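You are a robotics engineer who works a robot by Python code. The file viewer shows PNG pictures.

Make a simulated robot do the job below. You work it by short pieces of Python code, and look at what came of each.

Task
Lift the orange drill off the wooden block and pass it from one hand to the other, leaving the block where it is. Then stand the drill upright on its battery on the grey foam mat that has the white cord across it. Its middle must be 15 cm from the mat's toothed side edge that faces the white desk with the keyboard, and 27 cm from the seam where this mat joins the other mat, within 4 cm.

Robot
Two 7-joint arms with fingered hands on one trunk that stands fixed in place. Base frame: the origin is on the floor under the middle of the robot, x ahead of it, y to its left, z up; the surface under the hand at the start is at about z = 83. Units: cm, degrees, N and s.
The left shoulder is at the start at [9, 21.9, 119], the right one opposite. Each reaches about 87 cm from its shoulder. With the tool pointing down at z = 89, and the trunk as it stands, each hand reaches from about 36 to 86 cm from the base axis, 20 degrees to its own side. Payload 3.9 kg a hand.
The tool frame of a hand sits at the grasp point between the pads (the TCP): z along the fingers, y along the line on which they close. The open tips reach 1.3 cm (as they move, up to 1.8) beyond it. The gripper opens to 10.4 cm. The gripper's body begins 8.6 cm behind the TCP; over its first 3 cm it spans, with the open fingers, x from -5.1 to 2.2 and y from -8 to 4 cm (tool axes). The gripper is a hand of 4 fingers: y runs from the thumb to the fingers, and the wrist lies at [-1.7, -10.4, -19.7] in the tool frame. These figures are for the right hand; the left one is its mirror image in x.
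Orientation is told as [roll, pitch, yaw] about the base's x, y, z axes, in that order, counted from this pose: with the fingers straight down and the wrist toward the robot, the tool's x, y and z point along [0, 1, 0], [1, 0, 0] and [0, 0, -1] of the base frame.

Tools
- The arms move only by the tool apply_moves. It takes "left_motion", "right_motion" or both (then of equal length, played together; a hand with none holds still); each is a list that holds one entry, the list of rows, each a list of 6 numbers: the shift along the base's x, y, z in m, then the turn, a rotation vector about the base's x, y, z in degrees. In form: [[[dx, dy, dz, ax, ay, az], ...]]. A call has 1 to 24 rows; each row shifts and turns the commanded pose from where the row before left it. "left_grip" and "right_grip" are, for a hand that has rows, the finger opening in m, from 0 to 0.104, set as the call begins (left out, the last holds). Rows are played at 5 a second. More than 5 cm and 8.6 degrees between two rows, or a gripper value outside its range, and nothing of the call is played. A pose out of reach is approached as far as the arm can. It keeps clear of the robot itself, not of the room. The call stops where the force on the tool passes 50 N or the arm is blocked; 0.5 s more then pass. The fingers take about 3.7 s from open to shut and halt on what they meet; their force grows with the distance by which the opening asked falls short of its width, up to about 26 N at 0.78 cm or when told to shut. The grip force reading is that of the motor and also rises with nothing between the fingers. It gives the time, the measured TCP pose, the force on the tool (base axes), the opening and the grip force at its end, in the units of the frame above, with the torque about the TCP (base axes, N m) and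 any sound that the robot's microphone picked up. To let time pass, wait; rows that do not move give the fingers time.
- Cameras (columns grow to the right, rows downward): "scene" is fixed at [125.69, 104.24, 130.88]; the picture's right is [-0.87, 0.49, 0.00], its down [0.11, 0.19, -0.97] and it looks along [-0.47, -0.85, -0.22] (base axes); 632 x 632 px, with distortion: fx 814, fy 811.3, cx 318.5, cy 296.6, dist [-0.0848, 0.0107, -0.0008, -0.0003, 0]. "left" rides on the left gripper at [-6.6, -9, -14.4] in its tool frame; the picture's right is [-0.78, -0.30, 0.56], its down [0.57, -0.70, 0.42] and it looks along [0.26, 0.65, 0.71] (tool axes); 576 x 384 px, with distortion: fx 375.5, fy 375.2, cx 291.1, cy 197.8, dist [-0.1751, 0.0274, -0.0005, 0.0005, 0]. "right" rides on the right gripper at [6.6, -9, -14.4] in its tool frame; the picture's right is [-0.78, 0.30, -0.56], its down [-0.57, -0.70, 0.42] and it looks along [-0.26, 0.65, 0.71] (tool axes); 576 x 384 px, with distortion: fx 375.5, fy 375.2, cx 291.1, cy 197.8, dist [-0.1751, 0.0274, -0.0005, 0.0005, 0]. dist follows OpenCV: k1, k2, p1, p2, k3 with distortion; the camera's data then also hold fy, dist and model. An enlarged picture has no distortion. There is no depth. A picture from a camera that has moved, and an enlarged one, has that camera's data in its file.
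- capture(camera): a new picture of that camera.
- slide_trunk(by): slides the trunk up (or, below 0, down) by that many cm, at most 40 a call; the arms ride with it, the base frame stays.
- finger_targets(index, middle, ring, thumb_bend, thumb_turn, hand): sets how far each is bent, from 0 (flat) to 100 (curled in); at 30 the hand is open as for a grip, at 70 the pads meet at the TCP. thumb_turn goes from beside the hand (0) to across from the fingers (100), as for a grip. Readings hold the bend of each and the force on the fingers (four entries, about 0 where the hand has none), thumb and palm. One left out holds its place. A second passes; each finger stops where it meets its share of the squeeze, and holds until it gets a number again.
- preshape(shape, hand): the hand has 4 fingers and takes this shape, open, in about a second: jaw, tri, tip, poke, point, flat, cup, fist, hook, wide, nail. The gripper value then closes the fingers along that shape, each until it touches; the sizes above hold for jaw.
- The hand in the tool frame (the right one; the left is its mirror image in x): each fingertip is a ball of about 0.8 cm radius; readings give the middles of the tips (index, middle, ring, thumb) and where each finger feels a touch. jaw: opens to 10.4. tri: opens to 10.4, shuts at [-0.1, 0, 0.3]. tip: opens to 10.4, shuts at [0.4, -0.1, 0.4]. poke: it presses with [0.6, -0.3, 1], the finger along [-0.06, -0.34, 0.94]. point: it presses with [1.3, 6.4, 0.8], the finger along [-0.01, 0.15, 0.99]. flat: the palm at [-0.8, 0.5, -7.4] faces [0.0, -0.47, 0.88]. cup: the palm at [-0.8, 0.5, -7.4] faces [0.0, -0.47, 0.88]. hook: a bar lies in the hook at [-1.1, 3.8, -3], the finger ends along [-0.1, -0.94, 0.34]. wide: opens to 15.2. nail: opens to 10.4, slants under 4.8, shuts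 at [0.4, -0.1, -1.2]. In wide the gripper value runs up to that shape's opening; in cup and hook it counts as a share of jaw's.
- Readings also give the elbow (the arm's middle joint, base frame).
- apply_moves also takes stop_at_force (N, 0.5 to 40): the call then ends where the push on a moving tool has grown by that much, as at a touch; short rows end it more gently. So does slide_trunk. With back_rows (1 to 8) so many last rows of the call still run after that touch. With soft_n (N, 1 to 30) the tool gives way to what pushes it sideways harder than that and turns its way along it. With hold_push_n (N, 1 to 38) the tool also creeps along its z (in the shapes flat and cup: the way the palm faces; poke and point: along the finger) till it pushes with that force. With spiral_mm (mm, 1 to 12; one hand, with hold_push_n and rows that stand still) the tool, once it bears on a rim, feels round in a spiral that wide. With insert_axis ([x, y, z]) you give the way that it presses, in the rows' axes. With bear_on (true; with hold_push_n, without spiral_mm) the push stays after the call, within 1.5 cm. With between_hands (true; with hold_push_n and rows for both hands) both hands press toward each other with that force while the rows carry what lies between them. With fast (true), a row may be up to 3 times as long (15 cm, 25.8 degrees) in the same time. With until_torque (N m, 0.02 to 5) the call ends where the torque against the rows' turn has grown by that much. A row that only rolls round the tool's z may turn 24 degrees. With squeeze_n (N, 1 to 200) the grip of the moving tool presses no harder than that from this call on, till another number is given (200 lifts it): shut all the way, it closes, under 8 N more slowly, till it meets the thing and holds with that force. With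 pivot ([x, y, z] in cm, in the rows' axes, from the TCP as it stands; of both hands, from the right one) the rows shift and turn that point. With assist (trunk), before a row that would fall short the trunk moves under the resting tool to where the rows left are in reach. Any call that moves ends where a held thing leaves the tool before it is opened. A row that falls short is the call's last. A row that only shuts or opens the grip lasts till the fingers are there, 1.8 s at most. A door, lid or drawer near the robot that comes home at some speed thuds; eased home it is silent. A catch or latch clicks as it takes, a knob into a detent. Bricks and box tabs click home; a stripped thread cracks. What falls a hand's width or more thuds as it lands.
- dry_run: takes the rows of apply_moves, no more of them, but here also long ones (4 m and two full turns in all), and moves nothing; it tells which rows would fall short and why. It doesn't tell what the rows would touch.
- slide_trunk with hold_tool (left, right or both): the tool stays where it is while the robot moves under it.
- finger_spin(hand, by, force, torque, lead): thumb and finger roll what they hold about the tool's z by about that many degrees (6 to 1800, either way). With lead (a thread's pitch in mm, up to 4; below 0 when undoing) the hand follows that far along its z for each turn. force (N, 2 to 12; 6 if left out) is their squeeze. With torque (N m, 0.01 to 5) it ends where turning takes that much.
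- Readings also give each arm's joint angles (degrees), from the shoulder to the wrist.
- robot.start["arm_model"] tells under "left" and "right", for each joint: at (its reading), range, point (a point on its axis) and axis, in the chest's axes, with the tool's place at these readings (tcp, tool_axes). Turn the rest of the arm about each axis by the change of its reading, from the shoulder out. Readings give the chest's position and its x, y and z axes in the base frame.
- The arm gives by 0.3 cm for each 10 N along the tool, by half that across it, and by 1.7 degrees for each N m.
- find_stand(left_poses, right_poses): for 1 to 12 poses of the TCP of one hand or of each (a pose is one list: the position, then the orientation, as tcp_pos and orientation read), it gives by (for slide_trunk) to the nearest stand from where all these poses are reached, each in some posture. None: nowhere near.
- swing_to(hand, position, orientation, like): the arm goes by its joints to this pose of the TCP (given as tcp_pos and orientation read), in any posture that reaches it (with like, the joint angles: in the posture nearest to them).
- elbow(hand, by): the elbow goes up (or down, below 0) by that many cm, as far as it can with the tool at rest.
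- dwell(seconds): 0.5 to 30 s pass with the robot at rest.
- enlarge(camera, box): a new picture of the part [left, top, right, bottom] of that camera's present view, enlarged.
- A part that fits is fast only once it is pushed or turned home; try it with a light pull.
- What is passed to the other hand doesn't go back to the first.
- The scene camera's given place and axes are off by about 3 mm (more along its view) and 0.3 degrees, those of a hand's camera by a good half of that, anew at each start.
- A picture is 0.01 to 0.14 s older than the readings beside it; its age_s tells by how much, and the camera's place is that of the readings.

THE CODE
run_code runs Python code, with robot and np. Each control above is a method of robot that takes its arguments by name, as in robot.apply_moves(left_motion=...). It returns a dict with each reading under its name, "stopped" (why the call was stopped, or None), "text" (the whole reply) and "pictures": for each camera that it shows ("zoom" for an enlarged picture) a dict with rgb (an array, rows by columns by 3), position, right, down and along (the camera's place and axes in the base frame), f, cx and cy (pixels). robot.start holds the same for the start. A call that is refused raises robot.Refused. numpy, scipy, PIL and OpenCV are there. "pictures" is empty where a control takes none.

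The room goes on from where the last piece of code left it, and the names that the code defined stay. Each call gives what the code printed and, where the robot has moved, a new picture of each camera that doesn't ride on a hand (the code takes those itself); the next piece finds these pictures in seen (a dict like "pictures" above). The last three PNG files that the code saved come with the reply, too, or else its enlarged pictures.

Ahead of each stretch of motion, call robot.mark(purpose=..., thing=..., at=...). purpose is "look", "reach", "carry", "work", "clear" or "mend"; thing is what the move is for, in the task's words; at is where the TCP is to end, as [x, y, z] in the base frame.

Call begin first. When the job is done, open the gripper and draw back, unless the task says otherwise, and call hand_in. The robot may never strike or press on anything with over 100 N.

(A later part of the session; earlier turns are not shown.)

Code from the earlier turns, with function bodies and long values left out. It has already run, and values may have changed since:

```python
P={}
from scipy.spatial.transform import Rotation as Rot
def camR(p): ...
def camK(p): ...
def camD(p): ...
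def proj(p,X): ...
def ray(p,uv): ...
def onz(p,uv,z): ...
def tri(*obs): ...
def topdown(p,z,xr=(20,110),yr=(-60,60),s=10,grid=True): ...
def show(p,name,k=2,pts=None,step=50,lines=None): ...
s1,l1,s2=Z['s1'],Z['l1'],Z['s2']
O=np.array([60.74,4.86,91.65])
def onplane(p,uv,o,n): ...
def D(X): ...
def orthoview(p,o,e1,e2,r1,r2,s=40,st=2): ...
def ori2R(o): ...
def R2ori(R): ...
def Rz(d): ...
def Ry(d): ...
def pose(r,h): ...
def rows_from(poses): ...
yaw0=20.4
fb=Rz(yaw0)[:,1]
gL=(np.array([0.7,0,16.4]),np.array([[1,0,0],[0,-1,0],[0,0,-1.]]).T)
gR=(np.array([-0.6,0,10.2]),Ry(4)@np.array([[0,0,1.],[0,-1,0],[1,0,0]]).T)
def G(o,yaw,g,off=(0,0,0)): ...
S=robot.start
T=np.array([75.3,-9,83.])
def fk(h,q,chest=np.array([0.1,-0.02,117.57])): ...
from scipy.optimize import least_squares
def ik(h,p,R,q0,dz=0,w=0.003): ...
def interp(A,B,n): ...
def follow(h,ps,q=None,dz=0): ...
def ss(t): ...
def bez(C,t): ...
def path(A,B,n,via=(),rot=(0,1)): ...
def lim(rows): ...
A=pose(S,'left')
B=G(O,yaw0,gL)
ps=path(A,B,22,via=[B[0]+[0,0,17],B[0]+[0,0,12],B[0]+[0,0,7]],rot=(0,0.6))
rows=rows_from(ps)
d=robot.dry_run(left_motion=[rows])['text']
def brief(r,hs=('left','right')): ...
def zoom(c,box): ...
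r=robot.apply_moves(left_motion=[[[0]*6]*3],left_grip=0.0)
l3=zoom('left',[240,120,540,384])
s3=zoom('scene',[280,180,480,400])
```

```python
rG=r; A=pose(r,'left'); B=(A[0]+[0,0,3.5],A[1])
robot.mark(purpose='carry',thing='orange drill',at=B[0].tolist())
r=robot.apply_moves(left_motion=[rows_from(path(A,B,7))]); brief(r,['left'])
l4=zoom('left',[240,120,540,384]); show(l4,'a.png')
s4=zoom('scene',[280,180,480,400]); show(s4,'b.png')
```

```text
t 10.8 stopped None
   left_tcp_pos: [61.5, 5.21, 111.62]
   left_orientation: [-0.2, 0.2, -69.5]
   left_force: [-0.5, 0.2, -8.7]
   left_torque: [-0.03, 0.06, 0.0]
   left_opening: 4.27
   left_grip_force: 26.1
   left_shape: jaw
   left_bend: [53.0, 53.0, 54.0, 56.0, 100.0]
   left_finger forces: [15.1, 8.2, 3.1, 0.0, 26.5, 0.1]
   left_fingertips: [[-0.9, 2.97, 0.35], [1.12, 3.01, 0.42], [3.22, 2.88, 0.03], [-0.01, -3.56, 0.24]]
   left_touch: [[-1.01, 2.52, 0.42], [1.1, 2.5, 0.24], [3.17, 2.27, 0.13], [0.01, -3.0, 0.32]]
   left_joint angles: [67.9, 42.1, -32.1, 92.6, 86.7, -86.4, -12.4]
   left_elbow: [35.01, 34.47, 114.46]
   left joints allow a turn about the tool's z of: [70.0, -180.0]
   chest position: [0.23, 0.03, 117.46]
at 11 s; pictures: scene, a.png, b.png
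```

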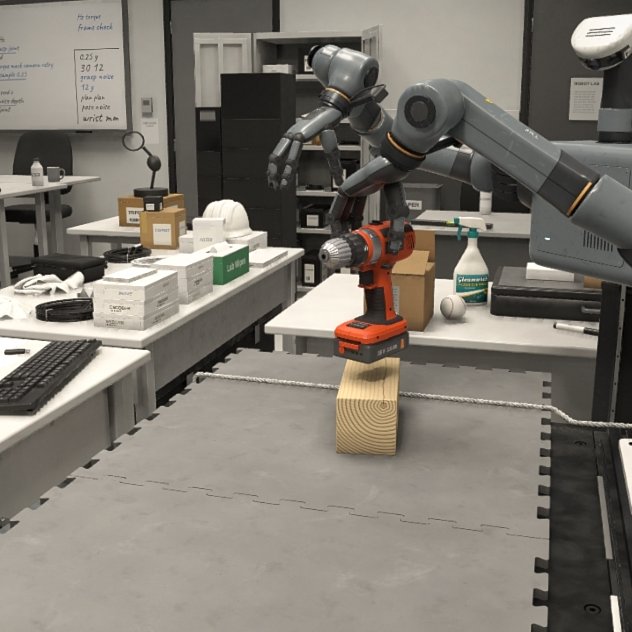

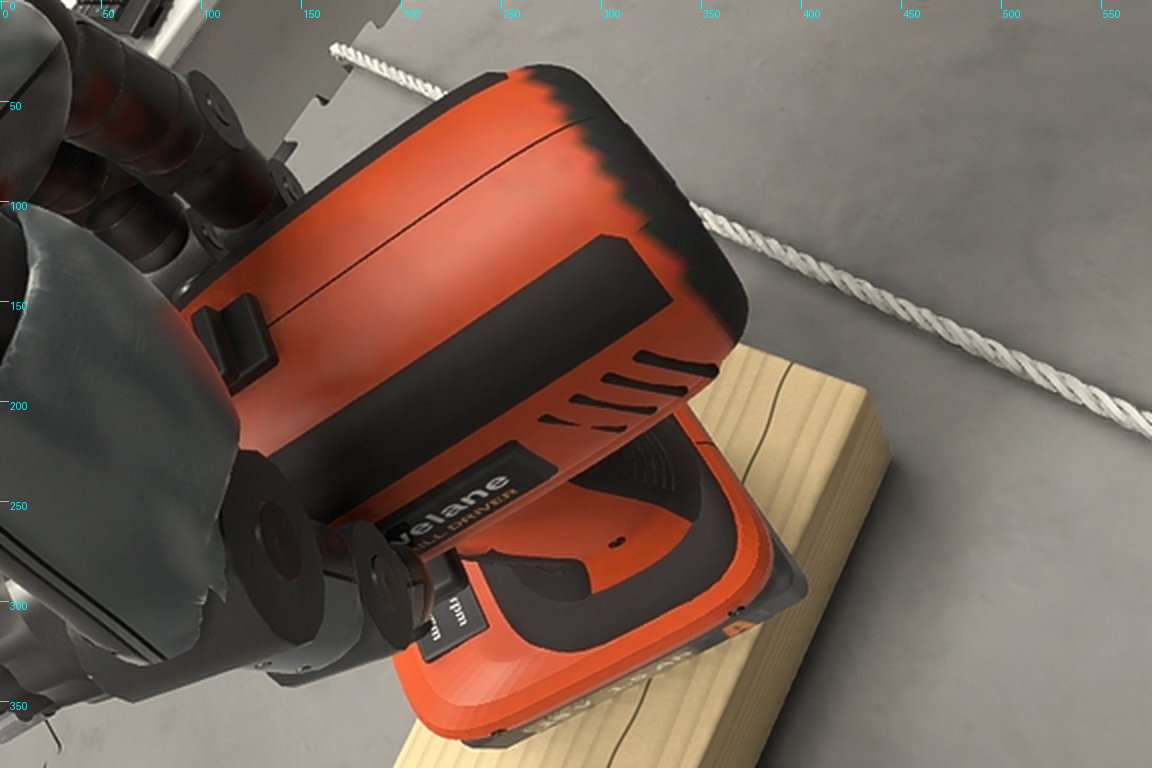

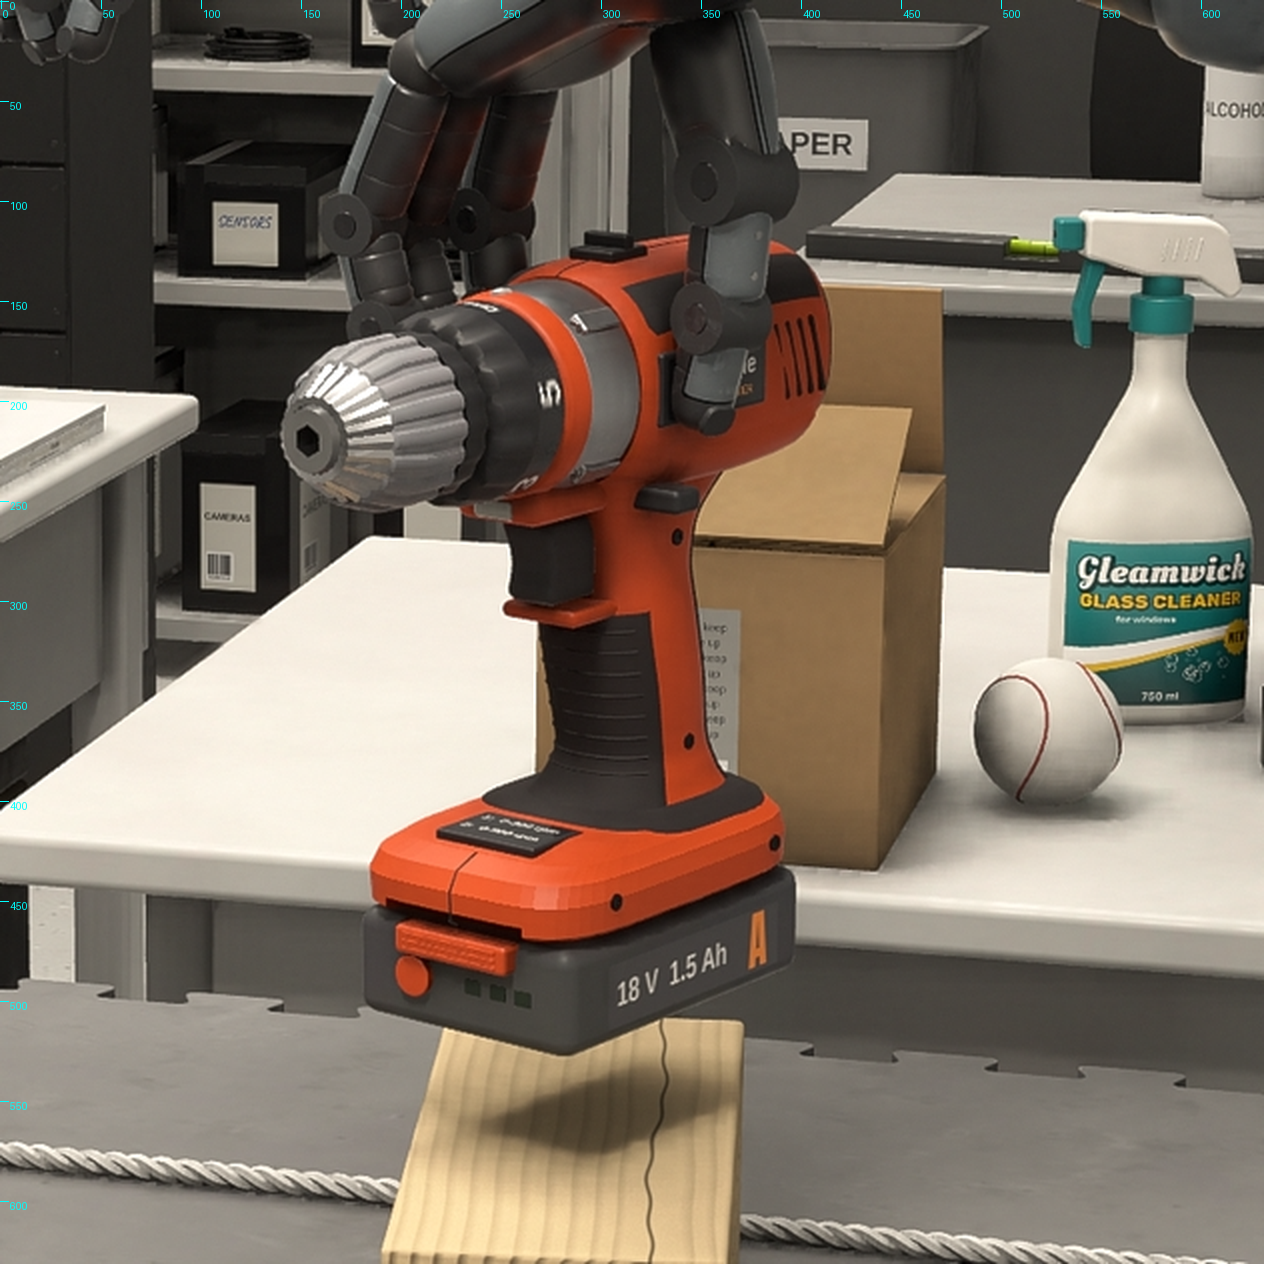

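```python
H=np.array([71.5,-7.5,95.5]); hy=56
A=pose(r,'left'); B=G(H,hy,gL); psL=path(A,B,20,via=[A[0]+[1,-1,1.0],B[0]+[-1,1,0.5]])
A2=pose(r,'right'); B2=G(H,hy,gR,(-10,0,0)); psR=path(A2,B2,20,via=[G(H,hy,gR,(-19,2,0.5))[0]],rot=(0,0.92))
rl,rr=rows_from(psL),rows_from(psR); print(lim(rl),lim(rr))
d=robot.dry_run(left_motion=[rl],right_motion=[rr])['text']; print(d)
T=np.array([75.0,-9.6,83.2])
ext=rows_from([B2,G(H,hy,gR)])
d2=robot.dry_run(left_motion=[rl+[[0]*6]],right_motion=[rr+ext])['text']; print(d2)
ext=rows_from([B2,G(H,hy,gR),G(T,hy,gR),G(T,hy,gR,(-11,0,0))])
d3=robot.dry_run(right_motion=[rr+ext])['text']; print(d3)
if all(x.startswith('every') for x in (d,d2,d3)):
    robot.mark(purpose='carry',thing='orange drill',at=B[0].tolist())
    r=robot.apply_moves(left_motion=[rl],right_motion=[rr],right_grip=0.08); brief(r)
    pR=robot.capture(camera='right')['pictures']['right']; show(pR,'a.png')
    s5=zoom('scene',[180,170,420,410]); show(s5,'b.png')
    l5=zoom('left',[240,120,540,384]); show(l5,'c.png')
```

```text
(np.float64(1.6231008014578903), np.float64(2.6536804201965007)) (np.float64(1.3975092343016198), np.float64(7.42530416925294))
every row is in reach
left fingertips at the last pose, as now bent (base frame): [[73.8, -9.4, 111.4], [75.0, -7.7, 111.4], [76.0, -5.9, 111.8], [68.9, -4.9, 111.5]]
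right fingertips at the last pose, as now bent (base frame): [[70.5, -19.3, 107.0], [70.5, -19.4, 104.7], [70.1, -19.8, 102.3], [60.5, -12.9, 105.8]]
every row is in reach
left fingertips at the last pose, as now bent (base frame): [[73.8, -9.4, 111.4], [75.0, -7.7, 111.4], [76.0, -5.9, 111.8], [68.9, -4.9, 111.5]]
right fingertips at the last pose, as now bent (base frame): [[76.1, -11.0, 107.0], [76.1, -11.1, 104.7], [75.7, -11.6, 102.3], [66.0, -4.6, 105.8]]
every row is in reach
right fingertips at the last pose, as now bent (base frame): [[73.4, -22.3, 94.7], [73.5, -22.4, 92.4], [73.1, -22.8, 90.0], [63.4, -15.8, 93.5]]
t 16.0 stopped None
   left_tcp_pos: [71.75, -7.07, 111.74]
   left_orientation: [0.2, -0.2, -34.3]
   left_force: [-0.6, -0.4, -8.2]
   left_torque: [-0.04, 0.03, 0.03]
   left_opening: 4.22
   left_grip_force: 25.8
   left_shape: jaw
   left_bend: [53.0, 53.0, 54.0, 56.0, 100.0]
   left_finger forces: [14.6, 8.3, 3.5, 0.1, 26.3, 0.1]
   left_fingertips: [[-0.9, 2.97, 0.35], [1.12, 3.01, 0.42], [3.15, 2.82, -0.04], [-0.01, -3.56, 0.24]]
   left_touch: [[-0.99, 2.48, 0.43], [1.09, 2.46, 0.28], [3.14, 2.35, 0.08], [-0.02, -3.09, 0.33]]
   left_joint angles: [86.0, 19.8, -47.6, 61.6, 61.9, -75.2, 19.5]
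   left_elbow: [38.31, 21.0, 119.23]
   right_tcp_pos: [65.3, -16.49, 105.84]
   right_orientation: [85.9, 0.0, -33.8]
   right_force: [0.5, -0.3, 0.1]
   right_torque: [0.01, 0.01, 0.02]
   right_opening: 8.04
   right_grip_force: 0.0
   right_shape: jaw
   right_bend: [39.0, 39.0, 39.0, 39.0, 99.0]
   right_finger forces: [0.0, 0.0, 0.0, 0.1, 0.1, 0.0]
   right_fingertips: [[1.11, 4.69, 0.39], [-0.99, 4.78, 0.4], [-3.36, 4.75, 0.12], [0.02, -4.88, 0.28]]
   right_joint angles: [14.6, 53.2, -11.8, 107.0, -144.1, 18.4, -71.8]
   right_elbow: [16.29, -44.86, 101.2]
   left joints allow a turn about the tool's z of: [30.0, -70.0]
   right joints allow a turn about the tool's z of: [360.0, -150.0]
   chest position: [0.24, 0.0, 117.46]
at 16 s; pictures: scene, a.png, b.png, c.png
```

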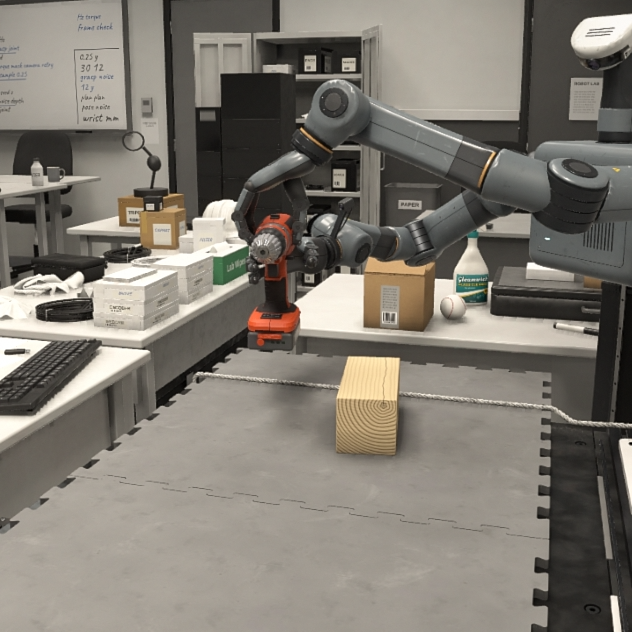

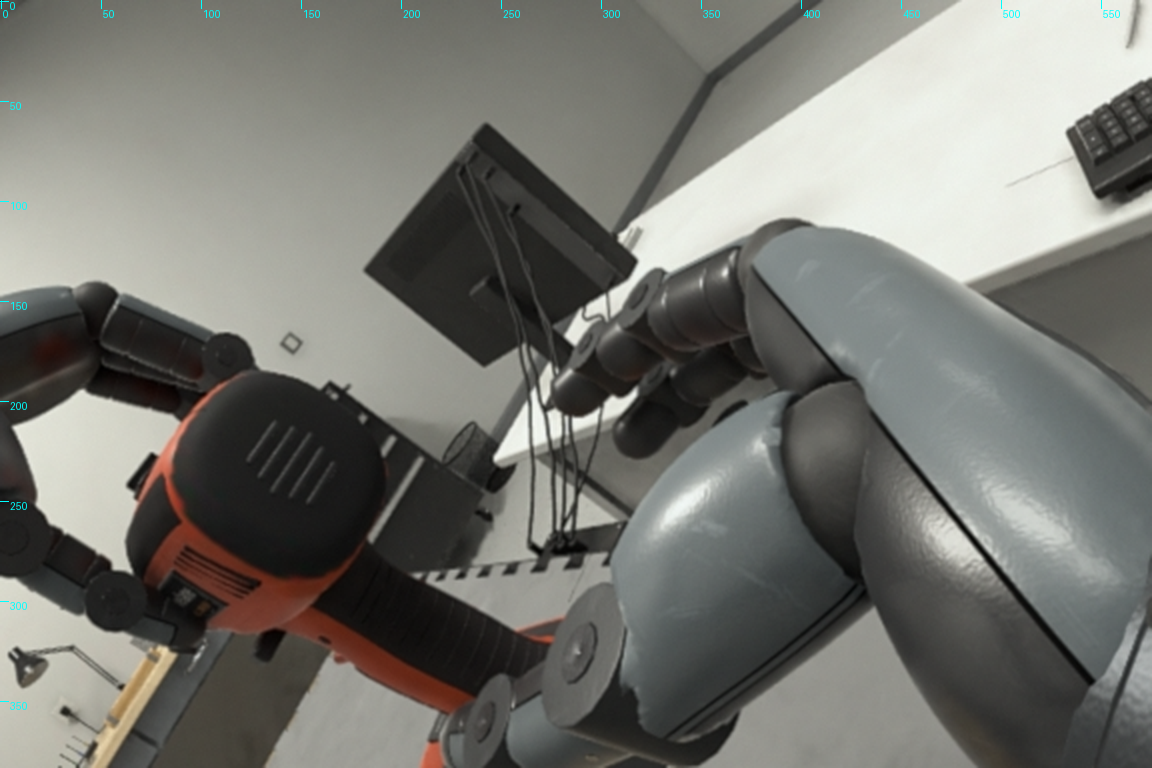

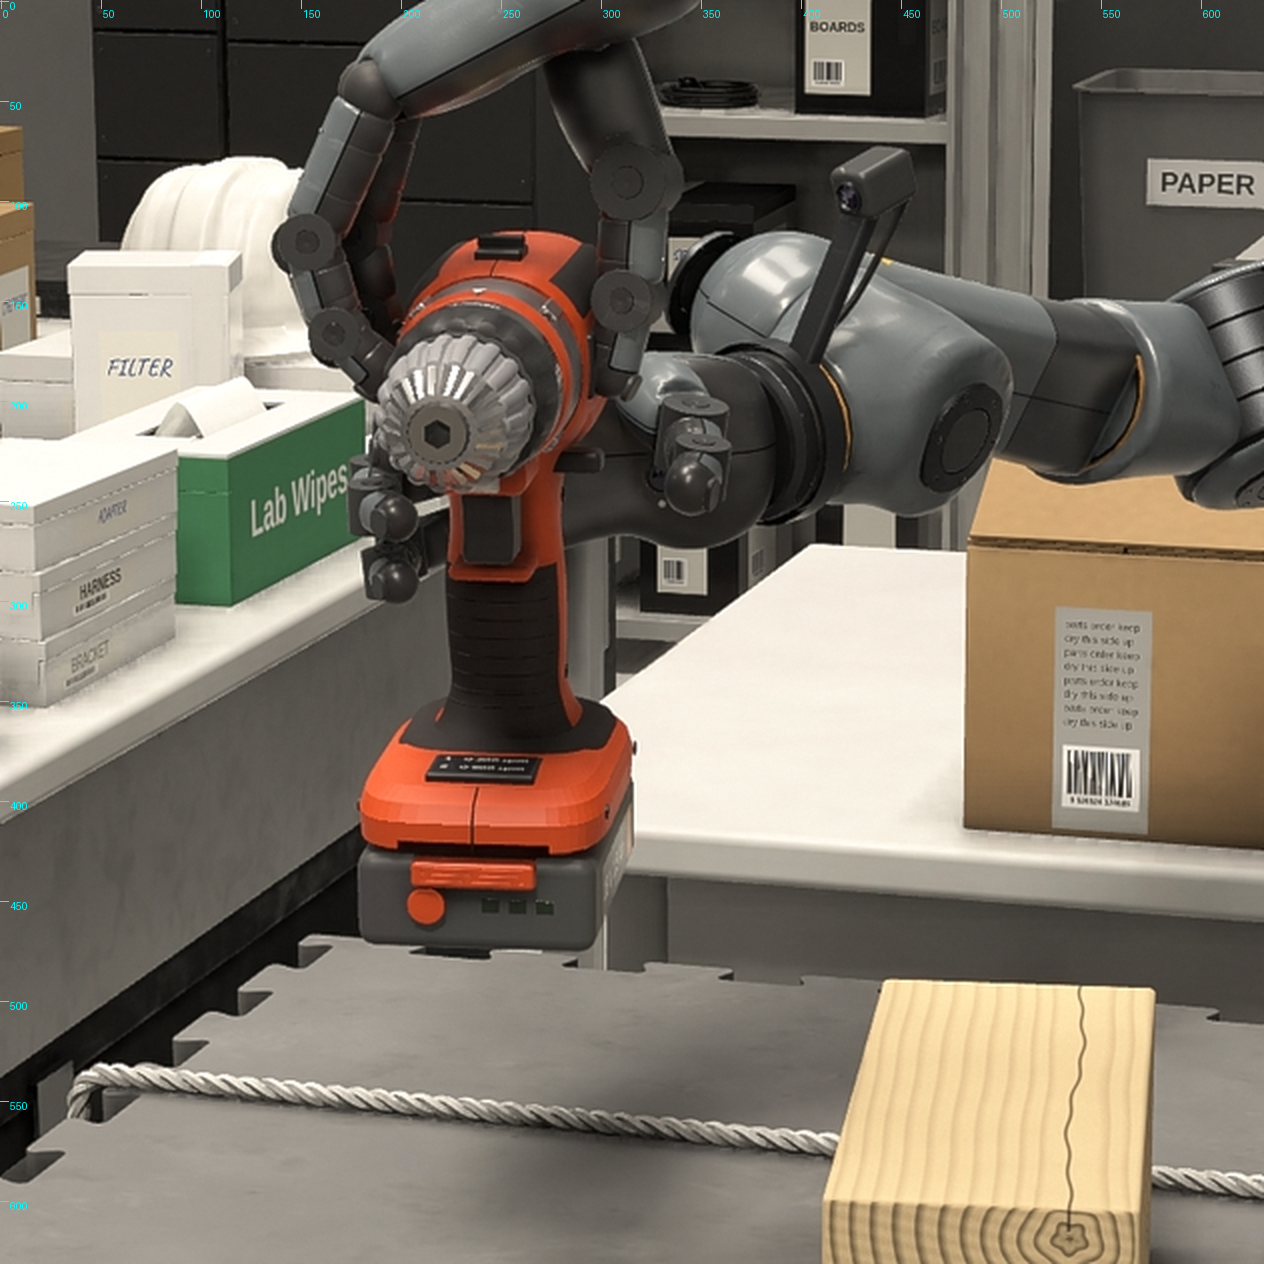

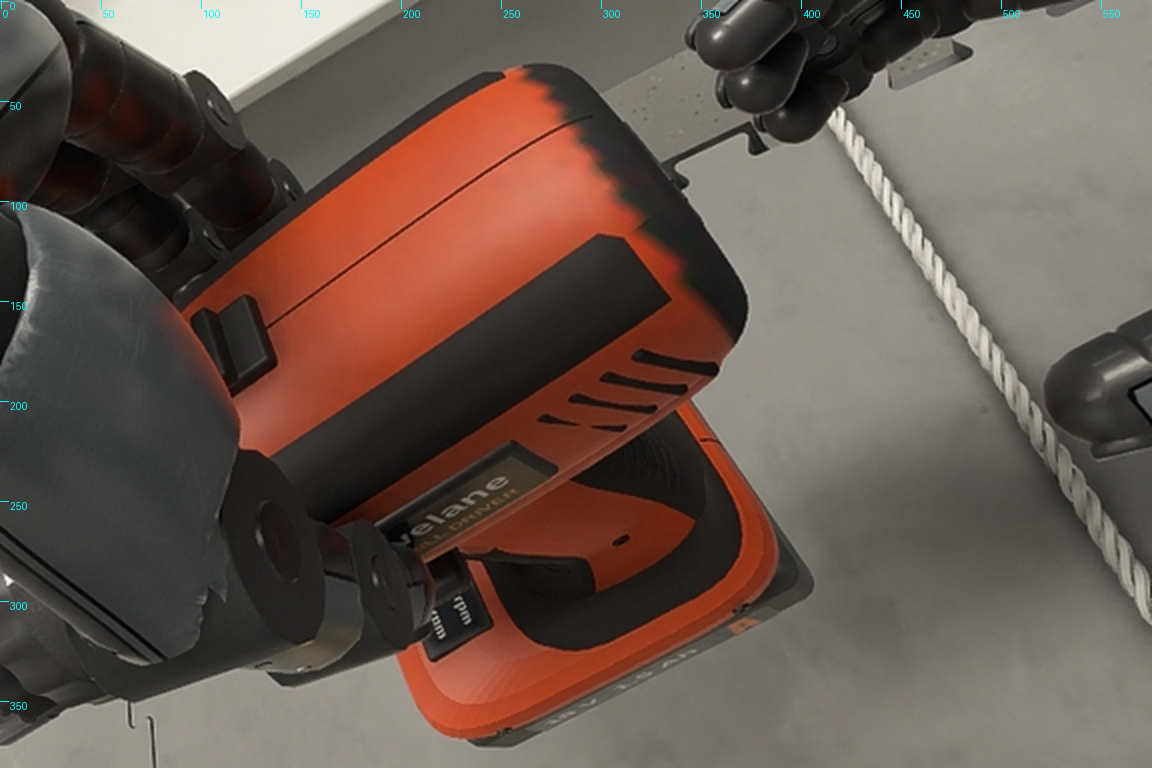

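```python
W={}
W['sF']=tri((s1,(335,483)),(l1,(283,240)),(l3,(244,368)))
W['sR']=tri((s1,(438,444)),(l1,(400,317)),(l3,(364,307)))
W['sH']=tri((s1,(383,378)),(l1,(397,262)),(l3,(305,273)))
W['lab']=tri((s1,(434,116)),(l1,(402,236)),(l3,(258,219)))
W['sw']=tri((s1,(335,53)),(l1,(367,121)))
W['seamT']=tri((s1,(303,80)),(l1,(318,104)))
W['strip']=tri((l1,(495,277)),(l3,(338,150)))
M={k:D(v[0]) for k,v in W.items()}
for k in W: print(k,M[k],W[k][1])
for k,uv in dict(tip=(139.5,186),f1=(246,449),f2=(228,487)).items(): M[k]=D(onplane(s1,uv,O,fb)); print(k,M[k])
M['sU']=D(onplane(s1,(377,247),O+1.7*fb,fb)); print(M['sU'])
def fit(obs,o0,y0):
    def f(x):
        R=Rz(y0)@Rot.from_rotvec(x[3:],degrees=True).as_matrix(); res=[]
        for p,k,uv in obs:
            X=x[:3]+R@M[k]; d=ray(p,uv); v=X-p['position']; res+=list(v-d*(d@v))
        return res
    s=least_squares(f,np.r_[o0,0,0,0]); print('fit',s.x,'res',np.linalg.norm(np.reshape(s.fun,(-1,3)),axis=1))
    return s.x[:3],Rz(y0)@Rot.from_rotvec(s.x[3:],degrees=True).as_matrix()
obs=[(l5,'sF',(253,366)),(l5,'sR',(371,304)),(l5,'sH',(310,270)),(l5,'lab',(256,220)),(l5,'strip',(335,149)),
 (s5,'tip',(218,216)),(s5,'sw',(250,119)),(s5,'seamT',(246,138)),(s5,'f1',(238,393)),(s5,'f2',(235.5,422)),(s5,'sF',(303,406)),(s5,'sR',(317,374)),(s5,'sH',(283,335)),(pR,'sU',(162,320))]
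oD,RD=fit(obs,H,hy)
g=(oD+RD@gR[0],RD@gR[1]); print(g[0],R2ori(g[1]),G(H,hy,gR)[0])
tips=np.array([[0.95,1.8,0.4],[-1.1,1.8,0.4],[-3.15,1.8,0],[0,-1.8,0.3]])
rz=zoom('right',[60,180,300,384])
hl=[[oD+RD@np.array([-1.2+0.2*(z-7)+2.4*np.cos(t),1.75*np.sin(t),z]) for t in np.linspace(0,6.3,20)] for z in (7,9,11)]
show(rz,'a.png',pts=g[0]+tips@g[1].T,lines=hl); show(s5,'b.png',pts=g[0]+tips@g[1].T,lines=hl)
g0=G(O,yaw0,gR); show(s1,'c.png',pts=g0[0]+np.r_[tips[:3]*[1,-1,1],tips[3:]]@g0[1].T)
```

```text
sF [4.36 3.69 3.96] [0.1, 0.25, 0.34]
sR [-2.66  3.73  3.98] [0.1, 0.21, 0.31]
sH [-1.44  1.78  6.66] [0.1, 0.24, 0.35]
lab [-2.97  2.89 17.42] [0.09, 0.25, 0.33]
sw [-0.   -0.   20.13] [0.03, 0.03]
seamT [ 2.16  0.   19.34] [0.08, 0.08]
strip [-5.96  2.17 16.51] [0.19, 0.19]
tip [12.02 -0.   16.6 ]
f1 [ 5.46 -0.    4.93]
f2 [ 6.59 -0.    3.63]
[-0.79  1.7  12.3 ]
fit [71.   -7.93 95.33 -0.59  1.59 -0.12] res [0.1  0.05 0.03 0.04 0.17 0.1  0.06 0.08 0.04 0.07 0.07 0.05 0.05 0.18]
[ 70.74  -8.13 105.54] [ 84.41  -0.59 -34.11] [ 71.16  -8.   105.7 ]
at 16 s; pictures: a.png, b.png, c.png
```

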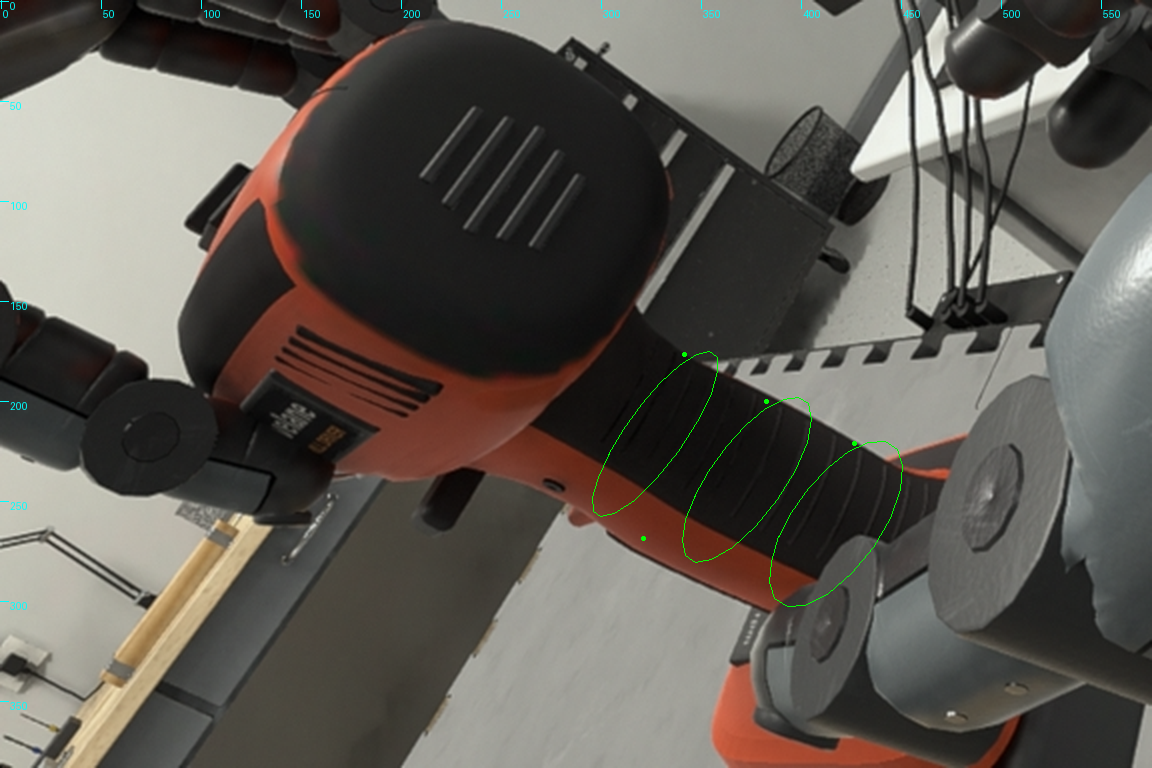

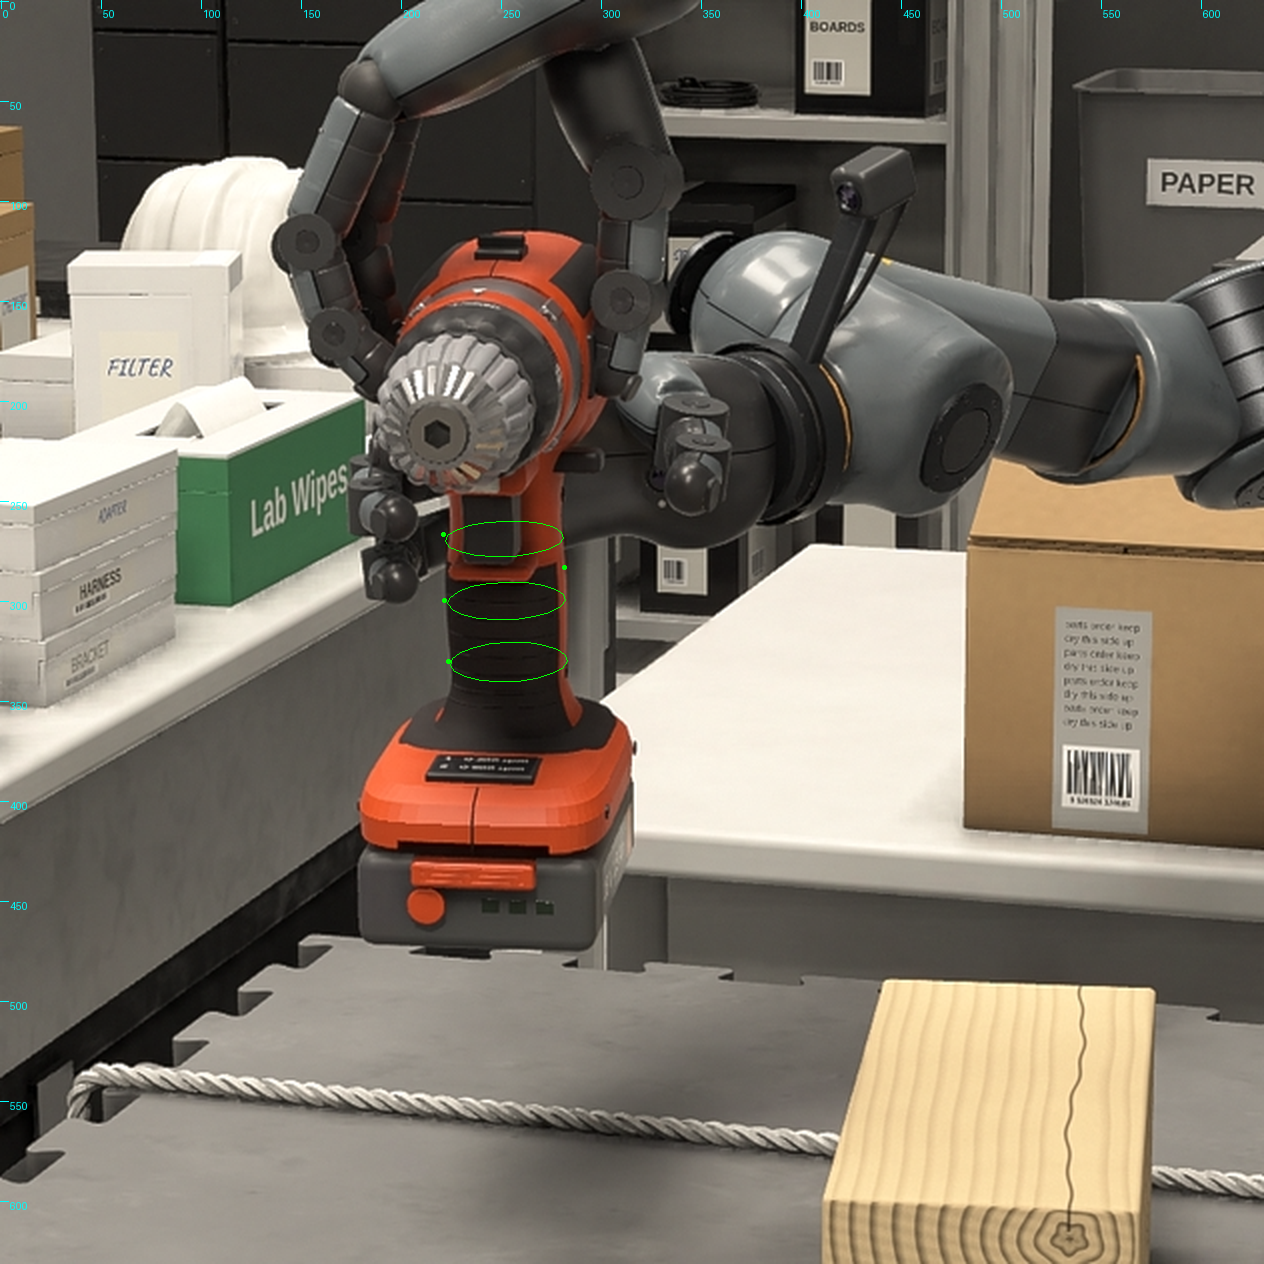

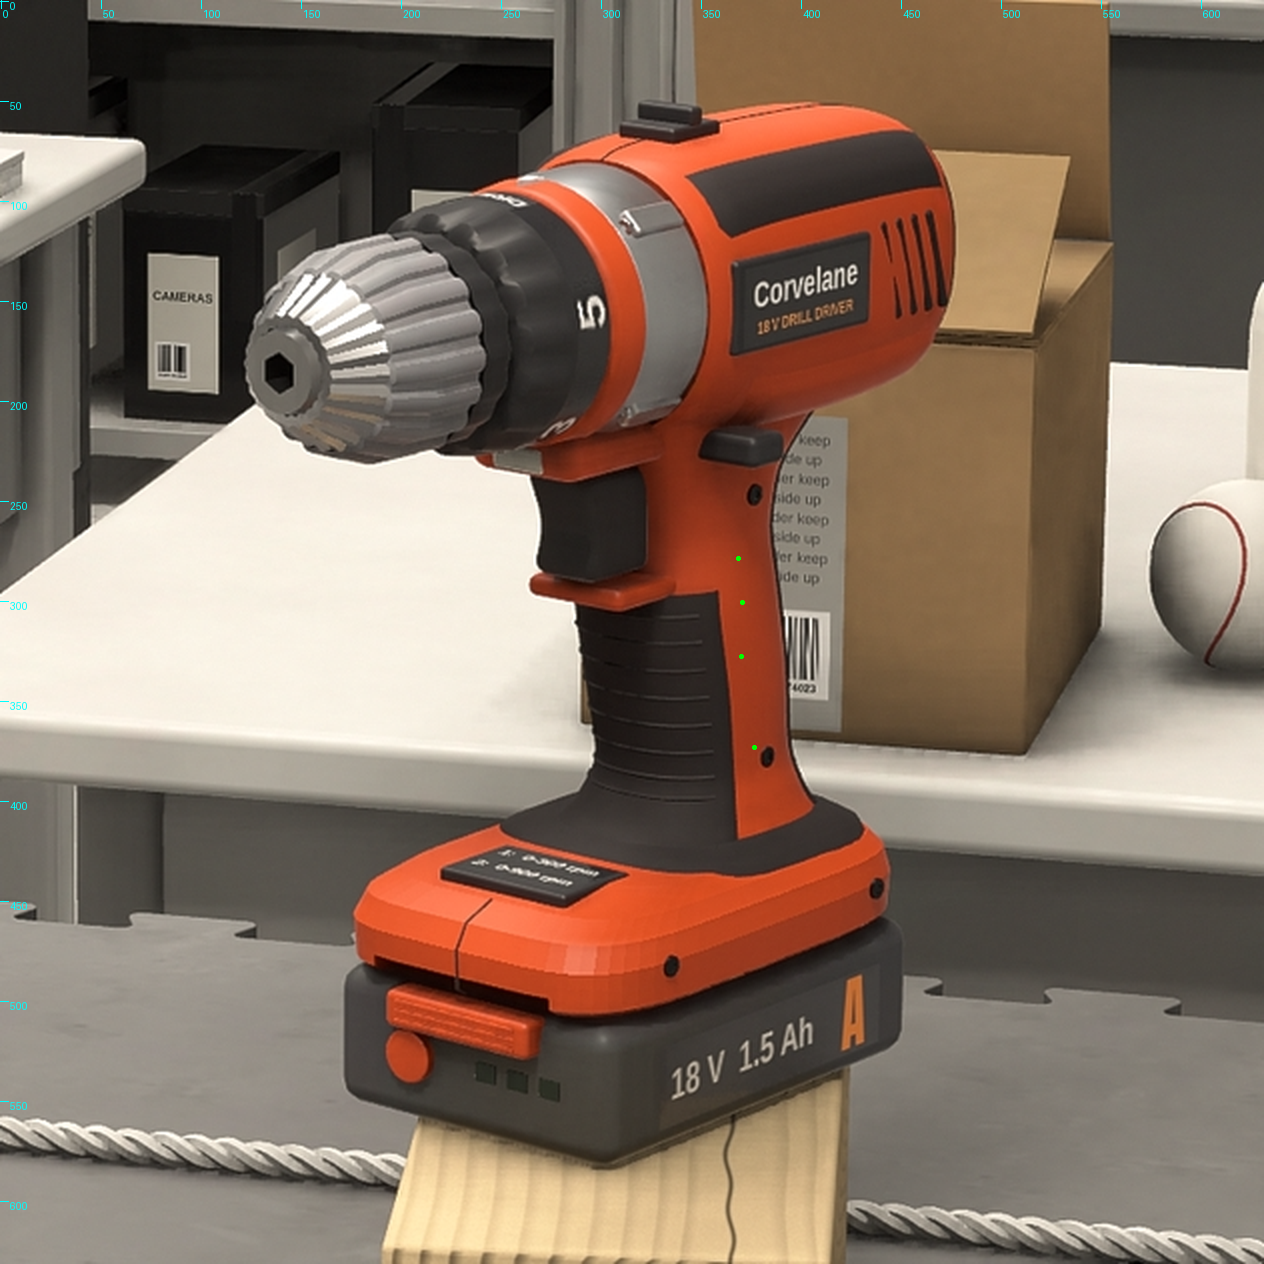

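```python
gR=(np.array([-0.3,0.05,10.1]),Ry(3.5)@np.array([[0,0,1.],[0,-1,0],[1,0,0]]).T)
A=pose(r,'right'); B=(oD+RD@gR[0],RD@gR[1])
rr=rows_from(path(A,B,10)); d=robot.dry_run(right_motion=[rr])['text']; print(d,B[0],R2ori(B[1]))
if d.startswith('every'):
    robot.mark(purpose='reach',thing='orange drill',at=B[0].tolist())
    r=robot.apply_moves(right_motion=[rr]); brief(r)
    r6=zoom('right',[40,170,330,384]); show(r6,'a.png')
    s6=zoom('scene',[180,170,420,410]); show(s6,'b.png')
    l6=zoom('left',[240,120,540,384]); show(l6,'c.png')
```

```text
every row is in reach
right fingertips at the last pose, as now bent (base frame): [[75.1, -9.9, 106.5], [75.1, -10.2, 104.3], [74.8, -10.6, 102.1], [67.1, -4.7, 105.3]] [ 70.86  -7.85 105.43] [ 84.91  -0.59 -34.11]
t 18.4 stopped None
   left_tcp_pos: [71.76, -7.08, 111.74]
   left_orientation: [0.2, -0.2, -34.3]
   left_force: [0.7, 0.1, -8.8]
   left_torque: [-0.07, 0.03, -0.03]
   left_opening: 4.22
   left_grip_force: 25.4
   left_shape: jaw
   left_bend: [53.0, 53.0, 54.0, 56.0, 100.0]
   left_finger forces: [14.7, 8.4, 3.4, 0.0, 26.2, 0.1]
   left_fingertips: [[-0.9, 2.97, 0.35], [1.12, 3.01, 0.42], [3.15, 2.82, -0.04], [-0.01, -3.56, 0.24]]
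   left_touch: [[-1.04, 2.5, 0.4], [1.14, 2.41, 0.36], [3.08, 2.36, 0.13], [0.03, -2.96, 0.36]]
   left_joint angles: [85.9, 19.8, -47.6, 61.7, 61.8, -75.1, 19.5]
   left_elbow: [38.31, 21.0, 119.23]
   right_tcp_pos: [70.78, -7.7, 105.46]
   right_orientation: [84.9, -0.3, -34.3]
   right_force: [0.6, -0.9, -0.7]
   right_torque: [-0.01, 0.04, -0.02]
   right_opening: 8.04
   right_grip_force: 0.0
   right_shape: jaw
   right_bend: [39.0, 39.0, 39.0, 39.0, 99.0]
   right_finger forces: [0.1, 0.0, 0.0, 0.0, 0.1, 0.1]
   right_fingertips: [[1.11, 4.69, 0.39], [-0.99, 4.78, 0.4], [-3.36, 4.75, 0.12], [0.02, -4.88, 0.28]]
   right_joint angles: [26.3, 33.6, -15.6, 97.2, -156.4, 25.8, -76.6]
   right_elbow: [23.11, -36.37, 97.28]
   right joints allow a turn about the tool's z of: [270.0, -160.0]
   chest position: [0.19, -0.06, 117.65]
at 18 s; pictures: scene, a.png, b.png, c.png
```

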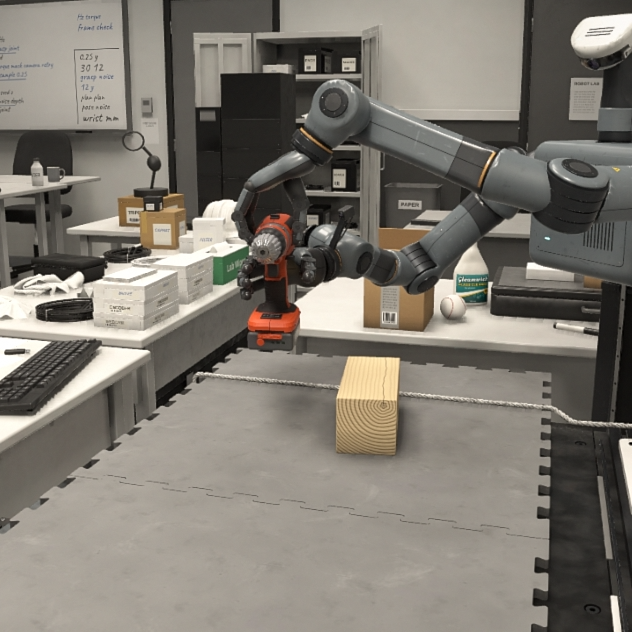

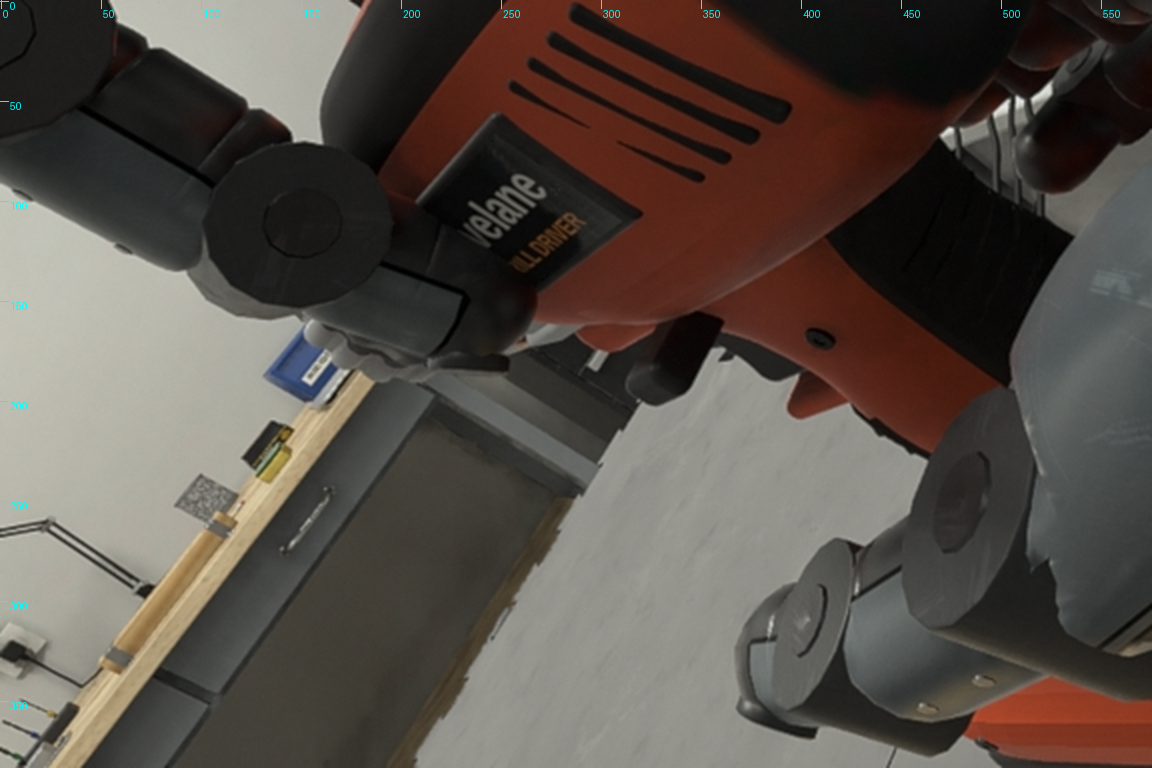

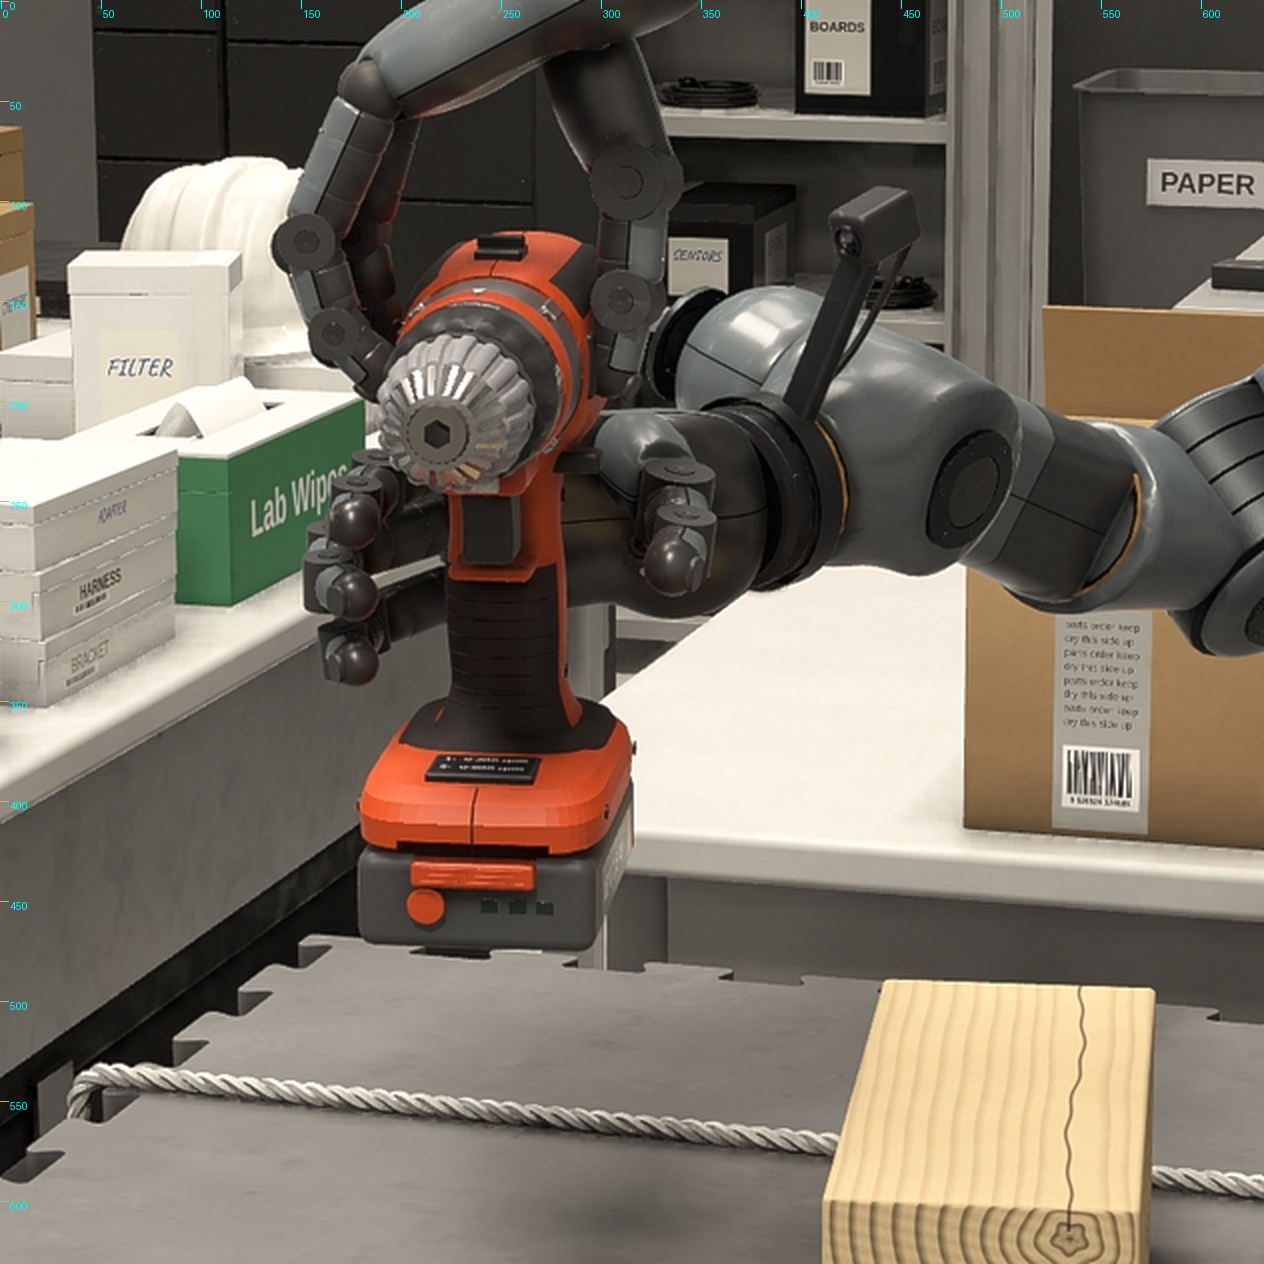

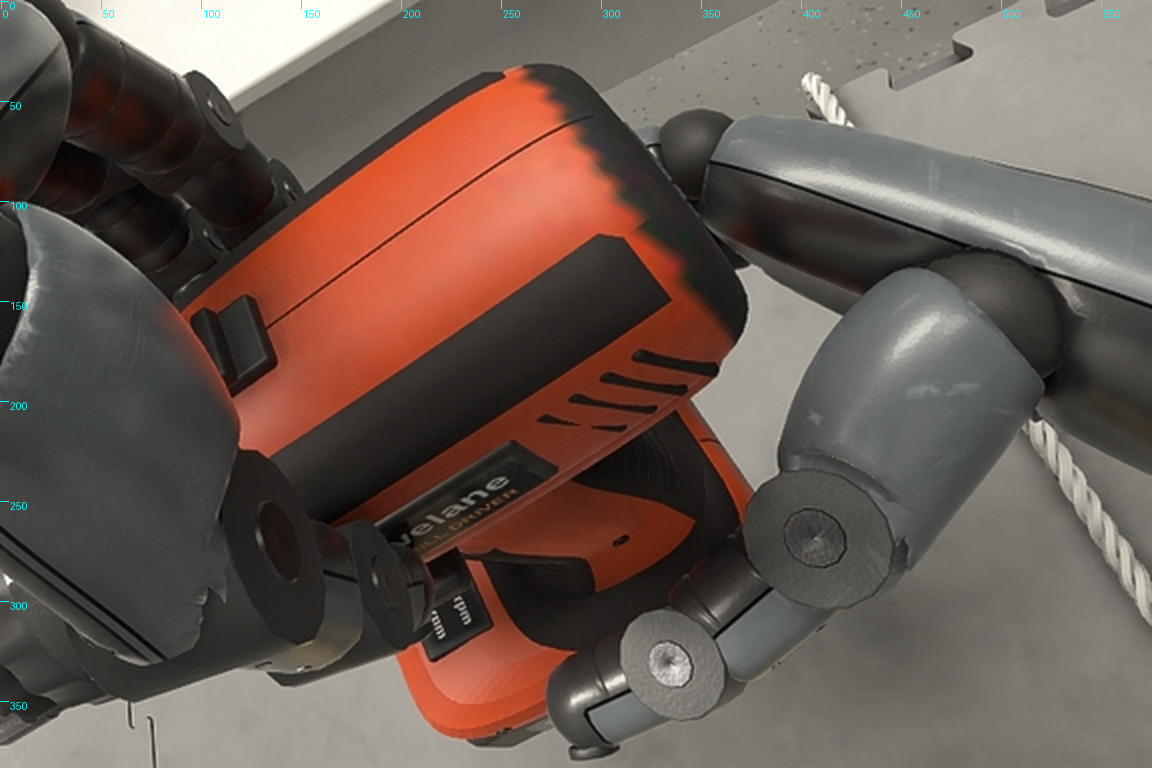

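```python
robot.mark(purpose='reach',thing='orange drill',at=B[0].tolist())
r=robot.apply_moves(right_motion=[[[0]*6]*2],right_grip=0.0); brief(r)
r7=zoom('right',[40,170,330,384]); show(r7,'a.png')
s7=zoom('scene',[180,170,420,410]); show(s7,'b.png')
l7=zoom('left',[240,120,540,384]); show(l7,'c.png')
```

```text
t 21.4 stopped None
   left_tcp_pos: [71.71, -7.04, 111.71]
   left_orientation: [0.2, 0.0, -34.4]
   left_force: [-1.7, 1.4, -9.1]
   left_mean force: [-0.66, 0.52, -9.06]
   left_torque: [0.02, 0.12, 0.01]
   left_opening: 4.27
   left_grip_force: 26.0
   left_shape: jaw
   left_bend: [53.0, 54.0, 55.0, 56.0, 100.0]
   left_finger forces: [14.6, 8.0, 2.6, 0.0, 27.2, 0.0]
   left_fingertips: [[-0.91, 2.93, 0.44], [1.09, 2.91, 0.4], [3.15, 2.82, -0.04], [-0.01, -3.56, 0.24]]
   left_touch: [[-1.04, 2.49, 0.29], [1.09, 2.49, 0.28], [3.07, 2.28, 0.12], [-0.03, -3.15, 0.26]]
   left_joint angles: [86.0, 19.7, -47.6, 61.5, 62.0, -75.4, 19.4]
   left_elbow: [38.31, 21.0, 119.23]
   right_tcp_pos: [70.82, -7.73, 105.48]
   right_orientation: [84.9, -0.4, -34.3]
   right_force: [2.0, -3.3, 0.3]
   right_mean force: [0.63, -0.41, 0.0]
   right_torque: [0.01, 0.0, -0.02]
   right_opening: 2.47
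   right_grip_force: 25.8
   right_shape: jaw
   right_bend: [59.0, 59.0, 59.0, 60.0, 100.0]
   right_finger forces: [16.3, 6.1, 4.0, 0.0, 23.8, 0.0]
   right_fingertips: [[0.95, 2.07, 0.5], [-1.11, 2.21, 0.4], [-3.13, 2.27, 0.0], [0.07, -2.2, 0.22]]
   right_touch: [[0.88, 1.59, 0.44], [-1.1, 1.74, 0.3], [-3.08, 1.68, -0.1], [0.04, -1.72, 0.24]]
   right_joint angles: [26.4, 33.6, -15.6, 97.1, -156.4, 25.8, -76.6]
   right_elbow: [23.11, -36.37, 97.28]
   right joints allow a turn about the tool's z of: [270.0, -160.0]
   chest position: [0.19, -0.05, 117.65]
at 21 s; pictures: scene, a.png, b.png, c.png
```

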